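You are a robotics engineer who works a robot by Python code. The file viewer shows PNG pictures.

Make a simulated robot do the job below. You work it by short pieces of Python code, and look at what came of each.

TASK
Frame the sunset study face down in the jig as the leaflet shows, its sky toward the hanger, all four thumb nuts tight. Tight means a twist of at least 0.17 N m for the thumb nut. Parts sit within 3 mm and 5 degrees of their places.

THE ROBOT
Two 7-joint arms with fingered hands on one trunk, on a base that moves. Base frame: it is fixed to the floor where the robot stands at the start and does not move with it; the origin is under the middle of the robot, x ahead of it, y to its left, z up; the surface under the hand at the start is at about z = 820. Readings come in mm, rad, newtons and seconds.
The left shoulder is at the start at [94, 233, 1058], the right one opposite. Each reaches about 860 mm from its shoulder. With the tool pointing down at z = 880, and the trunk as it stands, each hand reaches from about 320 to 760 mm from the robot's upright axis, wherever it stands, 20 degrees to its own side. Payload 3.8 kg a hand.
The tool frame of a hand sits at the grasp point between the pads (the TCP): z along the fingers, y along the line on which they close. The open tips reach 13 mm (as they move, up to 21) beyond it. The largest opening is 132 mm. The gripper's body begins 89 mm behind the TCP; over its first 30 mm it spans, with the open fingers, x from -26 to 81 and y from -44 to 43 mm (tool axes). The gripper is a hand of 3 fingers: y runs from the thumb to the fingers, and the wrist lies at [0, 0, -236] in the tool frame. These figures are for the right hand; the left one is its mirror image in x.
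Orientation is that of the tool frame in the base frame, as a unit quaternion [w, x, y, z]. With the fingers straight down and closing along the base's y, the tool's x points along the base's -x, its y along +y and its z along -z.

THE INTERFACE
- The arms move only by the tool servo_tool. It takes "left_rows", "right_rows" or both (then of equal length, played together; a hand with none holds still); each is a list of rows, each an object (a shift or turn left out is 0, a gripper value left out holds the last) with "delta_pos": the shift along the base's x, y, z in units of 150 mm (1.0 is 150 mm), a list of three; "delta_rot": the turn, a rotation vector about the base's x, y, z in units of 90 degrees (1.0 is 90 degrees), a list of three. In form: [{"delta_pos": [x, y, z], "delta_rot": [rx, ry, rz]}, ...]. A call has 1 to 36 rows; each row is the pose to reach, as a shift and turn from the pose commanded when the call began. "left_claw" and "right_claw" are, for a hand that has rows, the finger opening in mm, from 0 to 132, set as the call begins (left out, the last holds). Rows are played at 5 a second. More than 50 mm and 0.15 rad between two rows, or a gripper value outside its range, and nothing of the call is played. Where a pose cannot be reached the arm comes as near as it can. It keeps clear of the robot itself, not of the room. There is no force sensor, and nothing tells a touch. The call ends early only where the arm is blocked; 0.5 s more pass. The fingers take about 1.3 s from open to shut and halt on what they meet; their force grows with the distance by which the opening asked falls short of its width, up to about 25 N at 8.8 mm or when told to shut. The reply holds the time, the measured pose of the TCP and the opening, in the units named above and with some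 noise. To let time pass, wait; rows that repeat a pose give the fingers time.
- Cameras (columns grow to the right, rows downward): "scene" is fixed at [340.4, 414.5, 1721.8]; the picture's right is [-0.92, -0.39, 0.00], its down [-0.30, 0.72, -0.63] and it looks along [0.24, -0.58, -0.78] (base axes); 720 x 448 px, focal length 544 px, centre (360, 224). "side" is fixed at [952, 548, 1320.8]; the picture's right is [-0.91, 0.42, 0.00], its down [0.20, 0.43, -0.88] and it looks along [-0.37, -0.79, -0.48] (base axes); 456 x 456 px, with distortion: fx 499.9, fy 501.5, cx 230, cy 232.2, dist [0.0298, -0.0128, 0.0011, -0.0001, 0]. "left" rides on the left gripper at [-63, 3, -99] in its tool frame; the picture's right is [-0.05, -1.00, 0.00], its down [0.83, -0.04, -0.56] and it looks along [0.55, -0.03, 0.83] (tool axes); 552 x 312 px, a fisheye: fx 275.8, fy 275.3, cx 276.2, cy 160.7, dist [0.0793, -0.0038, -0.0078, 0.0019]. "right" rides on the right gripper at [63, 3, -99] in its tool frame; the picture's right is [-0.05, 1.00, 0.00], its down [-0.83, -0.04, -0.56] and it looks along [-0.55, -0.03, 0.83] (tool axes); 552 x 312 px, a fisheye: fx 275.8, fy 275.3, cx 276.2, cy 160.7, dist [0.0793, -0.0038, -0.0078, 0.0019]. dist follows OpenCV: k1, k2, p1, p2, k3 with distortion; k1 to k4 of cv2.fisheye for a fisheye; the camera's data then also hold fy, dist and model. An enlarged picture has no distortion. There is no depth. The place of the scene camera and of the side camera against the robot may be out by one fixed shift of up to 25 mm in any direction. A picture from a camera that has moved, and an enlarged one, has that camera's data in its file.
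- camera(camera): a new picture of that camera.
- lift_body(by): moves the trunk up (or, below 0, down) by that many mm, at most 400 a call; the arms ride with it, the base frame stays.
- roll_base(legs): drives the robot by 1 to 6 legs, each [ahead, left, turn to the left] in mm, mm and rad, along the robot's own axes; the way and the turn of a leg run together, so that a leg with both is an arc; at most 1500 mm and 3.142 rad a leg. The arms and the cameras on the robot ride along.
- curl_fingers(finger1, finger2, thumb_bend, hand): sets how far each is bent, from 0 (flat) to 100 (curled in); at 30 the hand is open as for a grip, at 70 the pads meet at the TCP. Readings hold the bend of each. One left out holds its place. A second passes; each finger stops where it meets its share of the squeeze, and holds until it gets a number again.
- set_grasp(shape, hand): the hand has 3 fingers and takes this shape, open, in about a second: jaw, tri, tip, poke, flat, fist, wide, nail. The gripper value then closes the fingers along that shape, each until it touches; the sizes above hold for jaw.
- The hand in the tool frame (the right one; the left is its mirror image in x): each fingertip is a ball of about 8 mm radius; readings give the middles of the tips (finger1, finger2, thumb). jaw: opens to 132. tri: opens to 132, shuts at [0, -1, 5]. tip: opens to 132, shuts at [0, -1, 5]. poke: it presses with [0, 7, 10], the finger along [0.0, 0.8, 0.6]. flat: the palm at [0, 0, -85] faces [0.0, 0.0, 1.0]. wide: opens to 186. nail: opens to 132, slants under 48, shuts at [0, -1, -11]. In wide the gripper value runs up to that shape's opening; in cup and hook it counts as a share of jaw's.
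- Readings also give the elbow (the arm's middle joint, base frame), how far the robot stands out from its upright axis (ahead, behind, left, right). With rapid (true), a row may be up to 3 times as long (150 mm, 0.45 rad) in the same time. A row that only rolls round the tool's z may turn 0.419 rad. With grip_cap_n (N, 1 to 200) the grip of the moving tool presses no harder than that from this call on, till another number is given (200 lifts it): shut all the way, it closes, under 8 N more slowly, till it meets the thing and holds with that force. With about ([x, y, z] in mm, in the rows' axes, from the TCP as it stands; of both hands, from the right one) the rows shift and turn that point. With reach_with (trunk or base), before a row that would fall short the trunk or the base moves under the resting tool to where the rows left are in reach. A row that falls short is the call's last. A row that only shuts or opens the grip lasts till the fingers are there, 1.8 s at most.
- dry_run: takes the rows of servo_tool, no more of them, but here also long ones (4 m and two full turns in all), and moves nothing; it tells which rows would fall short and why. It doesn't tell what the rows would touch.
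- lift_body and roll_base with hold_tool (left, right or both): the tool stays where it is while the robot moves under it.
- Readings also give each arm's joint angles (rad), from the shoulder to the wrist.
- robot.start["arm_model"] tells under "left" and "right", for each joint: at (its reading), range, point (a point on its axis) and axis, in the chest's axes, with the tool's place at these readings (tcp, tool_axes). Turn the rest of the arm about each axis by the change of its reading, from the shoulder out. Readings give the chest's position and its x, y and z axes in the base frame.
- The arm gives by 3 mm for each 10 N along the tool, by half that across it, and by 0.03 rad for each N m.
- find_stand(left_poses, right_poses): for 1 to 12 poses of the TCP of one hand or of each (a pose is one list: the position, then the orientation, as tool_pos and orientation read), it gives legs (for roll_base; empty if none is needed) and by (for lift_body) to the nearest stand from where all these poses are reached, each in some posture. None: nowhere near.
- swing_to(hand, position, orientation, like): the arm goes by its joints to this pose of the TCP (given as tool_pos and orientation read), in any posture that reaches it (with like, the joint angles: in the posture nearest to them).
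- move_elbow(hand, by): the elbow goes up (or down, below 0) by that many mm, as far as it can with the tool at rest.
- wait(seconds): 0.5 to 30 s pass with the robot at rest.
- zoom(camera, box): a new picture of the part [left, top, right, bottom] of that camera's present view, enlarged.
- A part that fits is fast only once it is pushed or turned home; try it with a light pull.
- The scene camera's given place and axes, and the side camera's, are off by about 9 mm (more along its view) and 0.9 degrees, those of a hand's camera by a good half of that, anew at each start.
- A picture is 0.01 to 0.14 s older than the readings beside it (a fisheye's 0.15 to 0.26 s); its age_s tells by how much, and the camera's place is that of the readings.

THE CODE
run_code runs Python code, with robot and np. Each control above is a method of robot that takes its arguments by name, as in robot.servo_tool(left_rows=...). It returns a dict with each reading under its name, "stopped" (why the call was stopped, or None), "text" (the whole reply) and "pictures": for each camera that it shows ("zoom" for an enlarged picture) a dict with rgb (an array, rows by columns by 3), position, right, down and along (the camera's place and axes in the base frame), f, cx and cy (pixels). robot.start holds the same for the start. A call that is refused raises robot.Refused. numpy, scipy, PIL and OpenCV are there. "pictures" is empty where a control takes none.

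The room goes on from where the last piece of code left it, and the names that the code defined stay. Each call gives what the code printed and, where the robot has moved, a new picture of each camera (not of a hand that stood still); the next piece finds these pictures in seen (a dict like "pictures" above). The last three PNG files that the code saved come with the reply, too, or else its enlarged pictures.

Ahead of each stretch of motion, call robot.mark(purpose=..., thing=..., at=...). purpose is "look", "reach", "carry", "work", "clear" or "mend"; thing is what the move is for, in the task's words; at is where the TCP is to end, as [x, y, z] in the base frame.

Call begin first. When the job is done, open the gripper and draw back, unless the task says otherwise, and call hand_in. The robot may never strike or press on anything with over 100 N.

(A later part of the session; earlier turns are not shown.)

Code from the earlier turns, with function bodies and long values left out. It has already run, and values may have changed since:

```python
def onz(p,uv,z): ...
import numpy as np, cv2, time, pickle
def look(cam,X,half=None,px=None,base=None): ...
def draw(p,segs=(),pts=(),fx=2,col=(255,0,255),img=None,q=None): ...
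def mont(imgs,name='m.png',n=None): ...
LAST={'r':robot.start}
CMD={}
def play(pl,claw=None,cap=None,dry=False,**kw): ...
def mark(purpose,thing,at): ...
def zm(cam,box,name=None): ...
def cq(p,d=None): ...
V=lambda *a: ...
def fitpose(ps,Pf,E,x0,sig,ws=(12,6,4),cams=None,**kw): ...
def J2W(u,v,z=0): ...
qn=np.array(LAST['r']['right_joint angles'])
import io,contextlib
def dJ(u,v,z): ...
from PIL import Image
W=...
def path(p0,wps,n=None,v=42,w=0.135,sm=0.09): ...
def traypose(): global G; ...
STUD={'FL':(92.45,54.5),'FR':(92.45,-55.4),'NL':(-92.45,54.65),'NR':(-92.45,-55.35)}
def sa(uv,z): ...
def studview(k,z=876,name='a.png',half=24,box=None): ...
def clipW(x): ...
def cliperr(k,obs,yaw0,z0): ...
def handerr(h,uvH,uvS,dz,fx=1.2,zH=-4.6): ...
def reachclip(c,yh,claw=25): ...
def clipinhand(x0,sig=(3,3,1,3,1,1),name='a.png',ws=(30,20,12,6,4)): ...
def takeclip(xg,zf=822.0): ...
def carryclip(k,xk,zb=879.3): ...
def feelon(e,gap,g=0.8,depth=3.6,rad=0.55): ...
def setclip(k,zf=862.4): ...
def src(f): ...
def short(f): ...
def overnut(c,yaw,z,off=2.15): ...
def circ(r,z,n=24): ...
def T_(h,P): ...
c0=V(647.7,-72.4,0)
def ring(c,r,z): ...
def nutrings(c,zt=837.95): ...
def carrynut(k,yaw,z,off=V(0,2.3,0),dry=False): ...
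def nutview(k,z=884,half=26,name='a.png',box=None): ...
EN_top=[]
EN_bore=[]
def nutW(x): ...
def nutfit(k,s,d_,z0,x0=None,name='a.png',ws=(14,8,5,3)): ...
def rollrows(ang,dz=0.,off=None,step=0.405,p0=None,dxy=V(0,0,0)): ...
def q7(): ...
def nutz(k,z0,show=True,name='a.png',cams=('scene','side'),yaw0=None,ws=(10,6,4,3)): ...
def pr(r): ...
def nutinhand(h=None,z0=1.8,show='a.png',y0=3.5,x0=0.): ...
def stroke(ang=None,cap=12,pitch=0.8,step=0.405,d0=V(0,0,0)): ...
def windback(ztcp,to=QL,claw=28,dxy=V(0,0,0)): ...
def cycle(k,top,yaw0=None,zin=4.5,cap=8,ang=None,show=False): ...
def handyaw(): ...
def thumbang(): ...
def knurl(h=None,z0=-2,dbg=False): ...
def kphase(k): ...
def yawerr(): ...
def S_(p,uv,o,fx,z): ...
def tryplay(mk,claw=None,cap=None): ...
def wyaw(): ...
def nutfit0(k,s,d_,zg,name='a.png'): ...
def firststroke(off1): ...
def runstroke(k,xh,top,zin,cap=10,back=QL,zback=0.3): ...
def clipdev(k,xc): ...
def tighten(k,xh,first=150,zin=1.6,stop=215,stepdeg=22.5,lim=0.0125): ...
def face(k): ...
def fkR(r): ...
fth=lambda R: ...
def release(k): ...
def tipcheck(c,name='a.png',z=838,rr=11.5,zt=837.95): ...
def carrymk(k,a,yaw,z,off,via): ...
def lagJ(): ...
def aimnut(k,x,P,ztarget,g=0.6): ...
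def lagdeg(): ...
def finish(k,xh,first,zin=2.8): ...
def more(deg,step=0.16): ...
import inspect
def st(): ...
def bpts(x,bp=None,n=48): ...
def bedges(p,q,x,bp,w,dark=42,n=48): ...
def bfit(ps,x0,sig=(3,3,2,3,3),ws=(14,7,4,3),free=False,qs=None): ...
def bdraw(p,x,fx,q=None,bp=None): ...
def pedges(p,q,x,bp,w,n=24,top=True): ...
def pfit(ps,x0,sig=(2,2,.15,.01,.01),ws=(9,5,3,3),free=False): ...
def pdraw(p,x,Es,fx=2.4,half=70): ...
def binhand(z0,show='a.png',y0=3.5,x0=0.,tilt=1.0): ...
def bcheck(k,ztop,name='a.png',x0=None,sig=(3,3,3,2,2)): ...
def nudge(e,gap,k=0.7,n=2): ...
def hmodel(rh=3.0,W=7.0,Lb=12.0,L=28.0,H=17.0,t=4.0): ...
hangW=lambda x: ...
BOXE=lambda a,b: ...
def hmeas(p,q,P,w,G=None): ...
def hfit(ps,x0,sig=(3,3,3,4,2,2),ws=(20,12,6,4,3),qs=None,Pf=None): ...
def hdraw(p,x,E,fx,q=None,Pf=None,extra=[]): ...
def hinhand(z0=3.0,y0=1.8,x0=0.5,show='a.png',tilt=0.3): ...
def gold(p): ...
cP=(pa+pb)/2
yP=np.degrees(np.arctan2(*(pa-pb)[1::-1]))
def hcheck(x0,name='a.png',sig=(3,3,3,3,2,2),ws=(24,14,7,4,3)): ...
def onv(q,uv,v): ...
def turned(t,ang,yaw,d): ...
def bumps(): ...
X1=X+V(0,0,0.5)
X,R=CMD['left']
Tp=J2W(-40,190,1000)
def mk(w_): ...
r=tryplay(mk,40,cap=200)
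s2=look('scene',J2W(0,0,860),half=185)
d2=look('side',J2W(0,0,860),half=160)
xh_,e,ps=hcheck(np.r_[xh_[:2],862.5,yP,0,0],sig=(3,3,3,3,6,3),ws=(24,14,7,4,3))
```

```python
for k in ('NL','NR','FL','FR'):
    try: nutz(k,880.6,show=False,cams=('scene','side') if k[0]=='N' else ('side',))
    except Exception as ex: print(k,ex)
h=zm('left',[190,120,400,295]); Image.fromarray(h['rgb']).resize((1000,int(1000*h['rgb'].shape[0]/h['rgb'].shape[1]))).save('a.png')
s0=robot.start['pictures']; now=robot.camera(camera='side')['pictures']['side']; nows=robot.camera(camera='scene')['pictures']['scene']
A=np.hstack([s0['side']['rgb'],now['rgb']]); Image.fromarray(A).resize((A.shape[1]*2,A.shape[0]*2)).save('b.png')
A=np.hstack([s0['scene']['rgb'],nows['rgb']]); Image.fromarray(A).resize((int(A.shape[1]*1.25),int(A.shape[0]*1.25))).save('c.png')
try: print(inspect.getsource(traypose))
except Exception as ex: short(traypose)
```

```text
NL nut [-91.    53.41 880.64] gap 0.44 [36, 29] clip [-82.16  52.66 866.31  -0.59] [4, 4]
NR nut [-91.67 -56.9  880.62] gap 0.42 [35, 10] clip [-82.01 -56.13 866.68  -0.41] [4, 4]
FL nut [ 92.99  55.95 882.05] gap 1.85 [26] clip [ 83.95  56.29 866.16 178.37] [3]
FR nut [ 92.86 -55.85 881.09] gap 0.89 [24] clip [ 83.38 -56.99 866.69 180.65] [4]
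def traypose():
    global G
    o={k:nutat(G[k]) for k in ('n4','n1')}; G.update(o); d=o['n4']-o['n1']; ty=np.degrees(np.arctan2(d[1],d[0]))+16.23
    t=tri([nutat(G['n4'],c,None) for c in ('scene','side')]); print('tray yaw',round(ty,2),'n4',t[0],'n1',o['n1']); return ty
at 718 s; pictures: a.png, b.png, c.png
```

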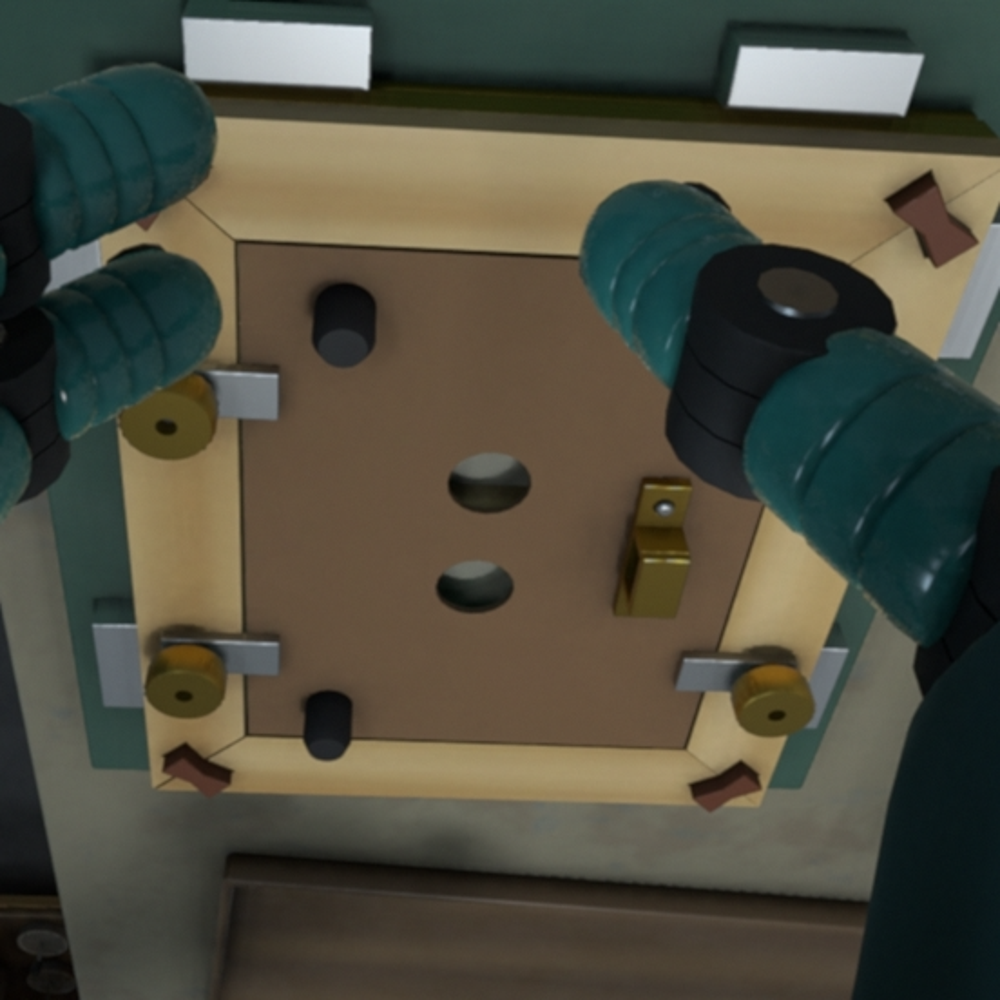

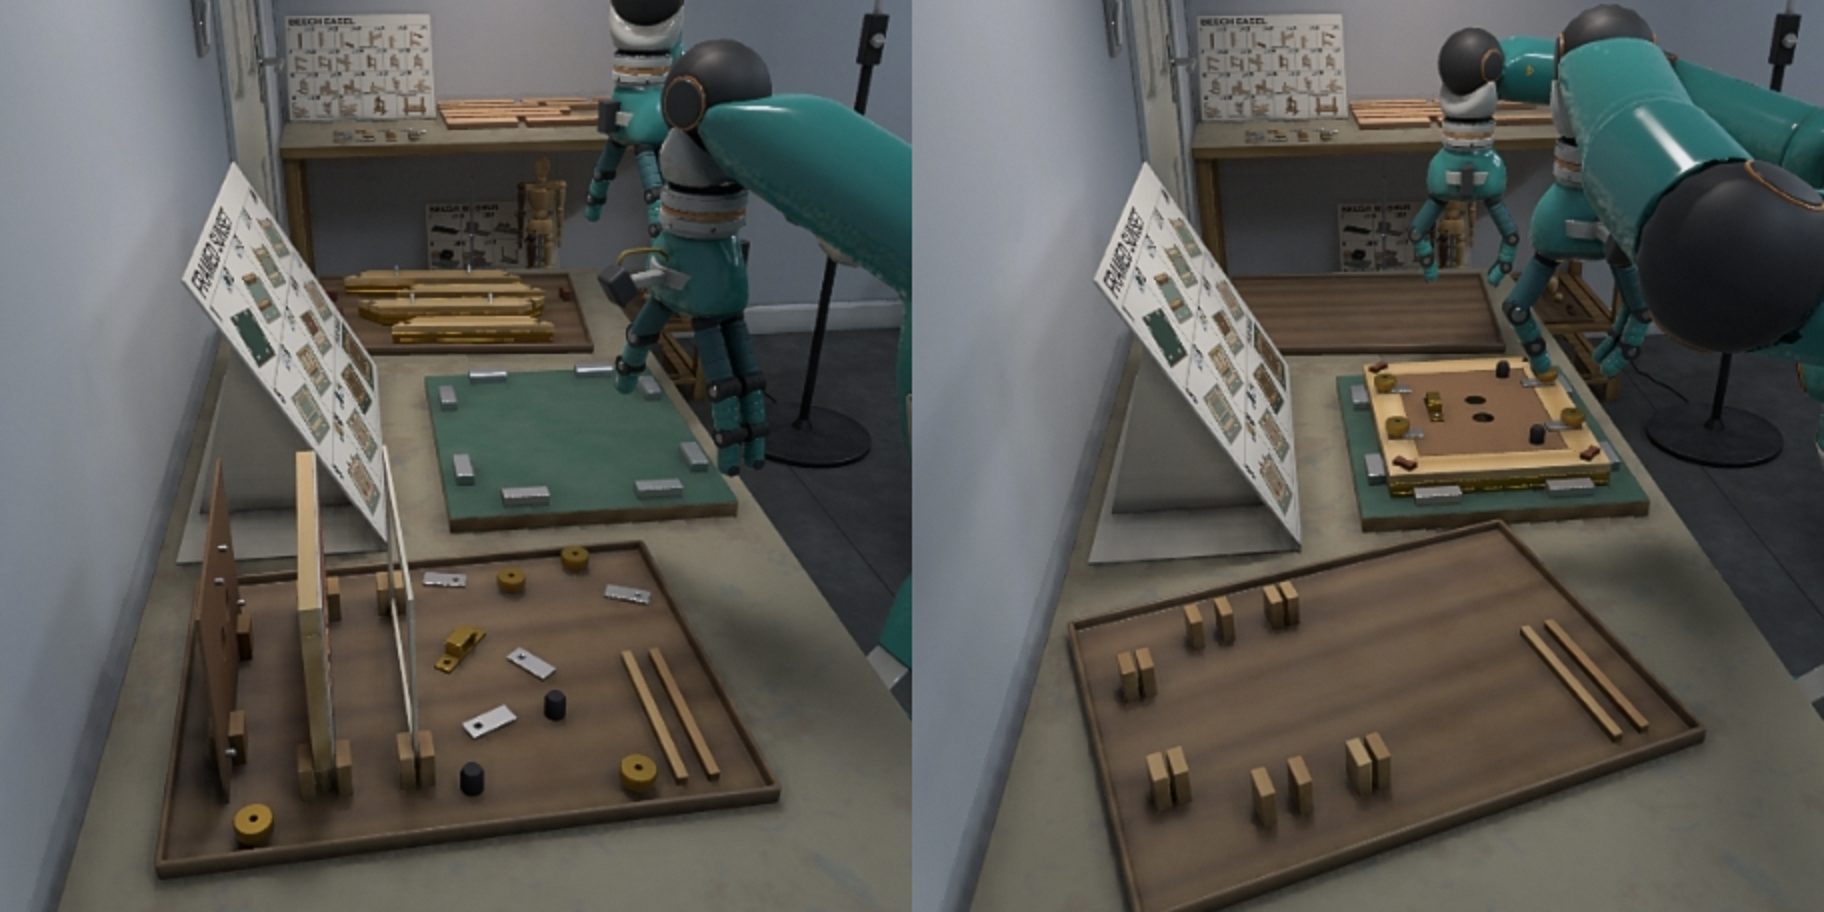

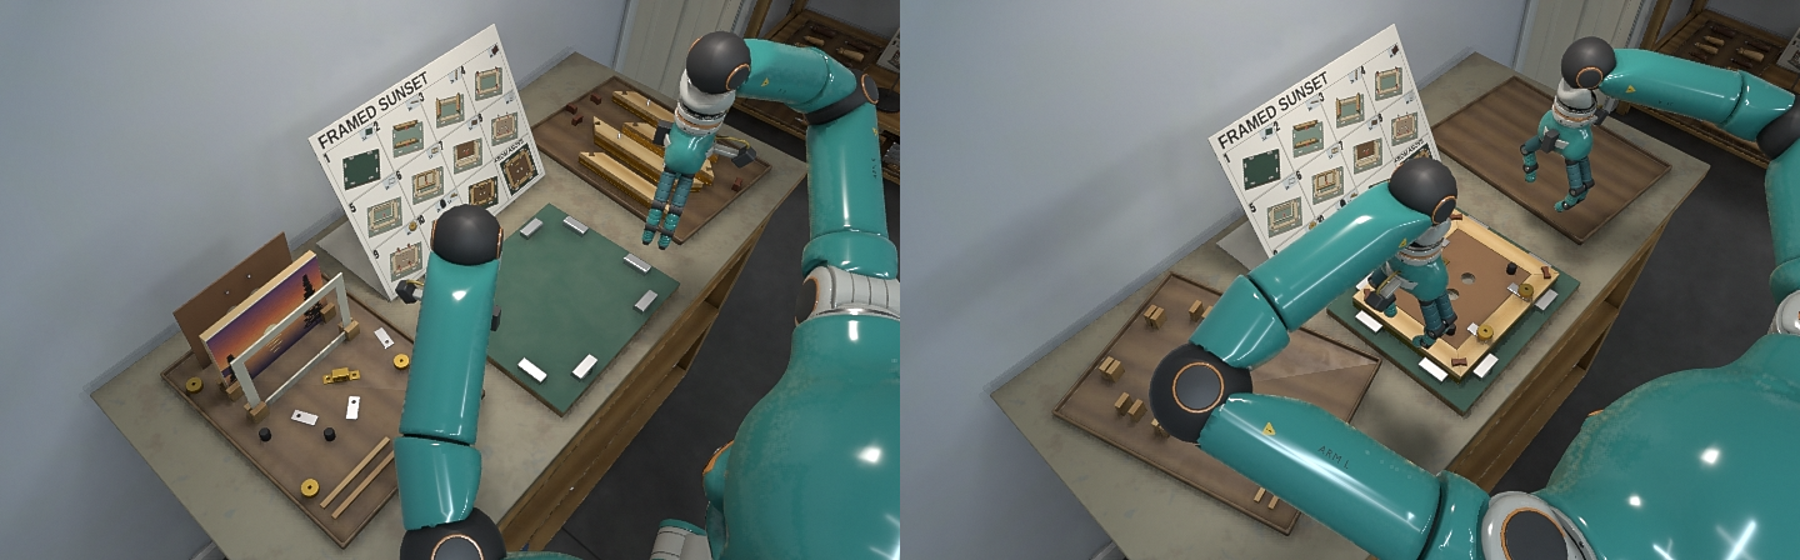

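```python
qn=cq(now)
def W(uv,z): return onz(qn,np.array(uv,float)/2,z)
for nm,a,b in (('batten1',((628,653),(682,777)),((615,629),(704,734))),('batten2',((655,650),(714,772)),((638,623),(731,724)))):
    A=[W(u,832) for u in a]; B_=[W(u,832) for u in b]
    an=lambda P:np.degrees(np.arctan2(*(P[1]-P[0])[1::-1]))
    print(nm,'centre moved',round(np.linalg.norm((A[0]+A[1]-B_[0]-B_[1])/2),1),'turn',round(an(B_)-an(A),1))
A=[W(u,834) for u in ((642,543),(778,788),(158,864))]; B_=[W(u,834) for u in ((588,522),(792,730),(157,624))]
c0=(A[0]+A[2])/2; c1=(B_[1]+B_[2])/2; print('tray centre moved',np.round(c1-c0,1),'turn',round(an(B_[:2])-an(A[:2]),1))
for k,v0 in (('FL',53.2),('FR',-56.8)):
    p=look('side',J2W(*STUD[k],876),half=30)
    with contextlib.redirect_stdout(io.StringIO()): x,Ms=fitpose([p],nutW,EN_top+EN_bore,np.r_[93,v0,880.6,0,0,0.],(1,.02,2,1e-3,.05,.05),ws=(10,6,4,3),thr=1.5)
    print(k,np.round(x[:3],2))
print(LAST['r']['left_grip_width'],LAST['r']['right_grip_width'])
```

```text
Traceback (most recent call last):
  File "code415", line 1, in <module>
    qn=cq(now)
KeyError: 'cam'
at 718 s; pictures: none, as the robot has not moved
```

```python
now['cam']='side'; qn=cq(now)
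def W_(uv,z): return onz(qn,np.array(uv,float)/2,z)
an=lambda P:np.degrees(np.arctan2(*(P[1]-P[0])[1::-1]))
for nm,a,b in (('batten1',((628,653),(682,777)),((615,629),(704,734))),('batten2',((655,650),(714,772)),((638,623),(731,724)))):
    A=[W_(u,832) for u in a]; B_=[W_(u,832) for u in b]
    print(nm,'centre moved',round(np.linalg.norm((A[0]+A[1]-B_[0]-B_[1])/2),1),'turn',round(an(B_)-an(A),1))
A=[W_(u,834) for u in ((642,543),(778,788),(158,864))]; B_=[W_(u,834) for u in ((588,522),(792,730),(157,624))]
c0=(A[0]+A[2])/2; c1=(B_[1]+B_[2])/2; print('tray centre moved',np.round(c1-c0,1),'turn',round(an(B_[:2])-an(A[:2]),1))
for k,v0 in (('FL',53.2),('FR',-56.8)):
    p=look('side',J2W(*STUD[k],876),half=30)
    with contextlib.redirect_stdout(io.StringIO()): x,Ms=fitpose([p],nutW,EN_top+EN_bore,np.r_[93,v0,880.6,0,0,0.],(1,.02,2,1e-3,.05,.05),ws=(10,6,4,3),thr=1.5)
    print(k,np.round(x[:3],2))
print(LAST['r']['left_grip_width'],LAST['r']['right_grip_width'])
```

```text
batten1 centre moved 35.4 turn 13.9
batten2 centre moved 39.8 turn 14.6
tray centre moved [-1.   2.8  0. ] turn 14.0
FL [ 92.67  53.2  880.69]
FR [ 92.76 -56.8  880.65]
39.3 59.2
at 718 s; pictures: 3055_zoom.png, 3057_zoom.png
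```

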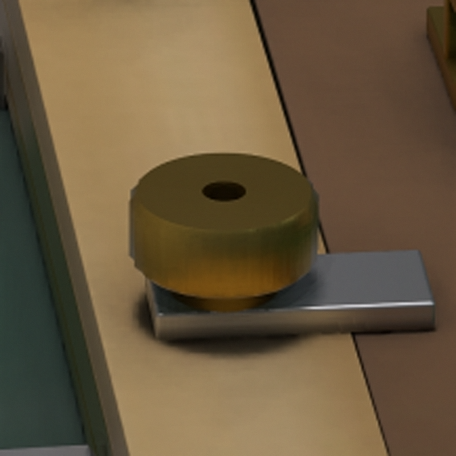

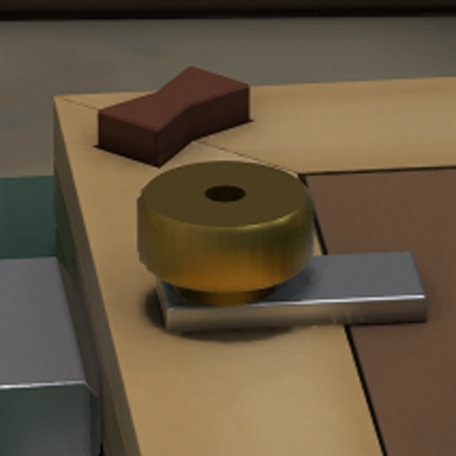

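Request:
hand_in()

```text
Handed in.
```

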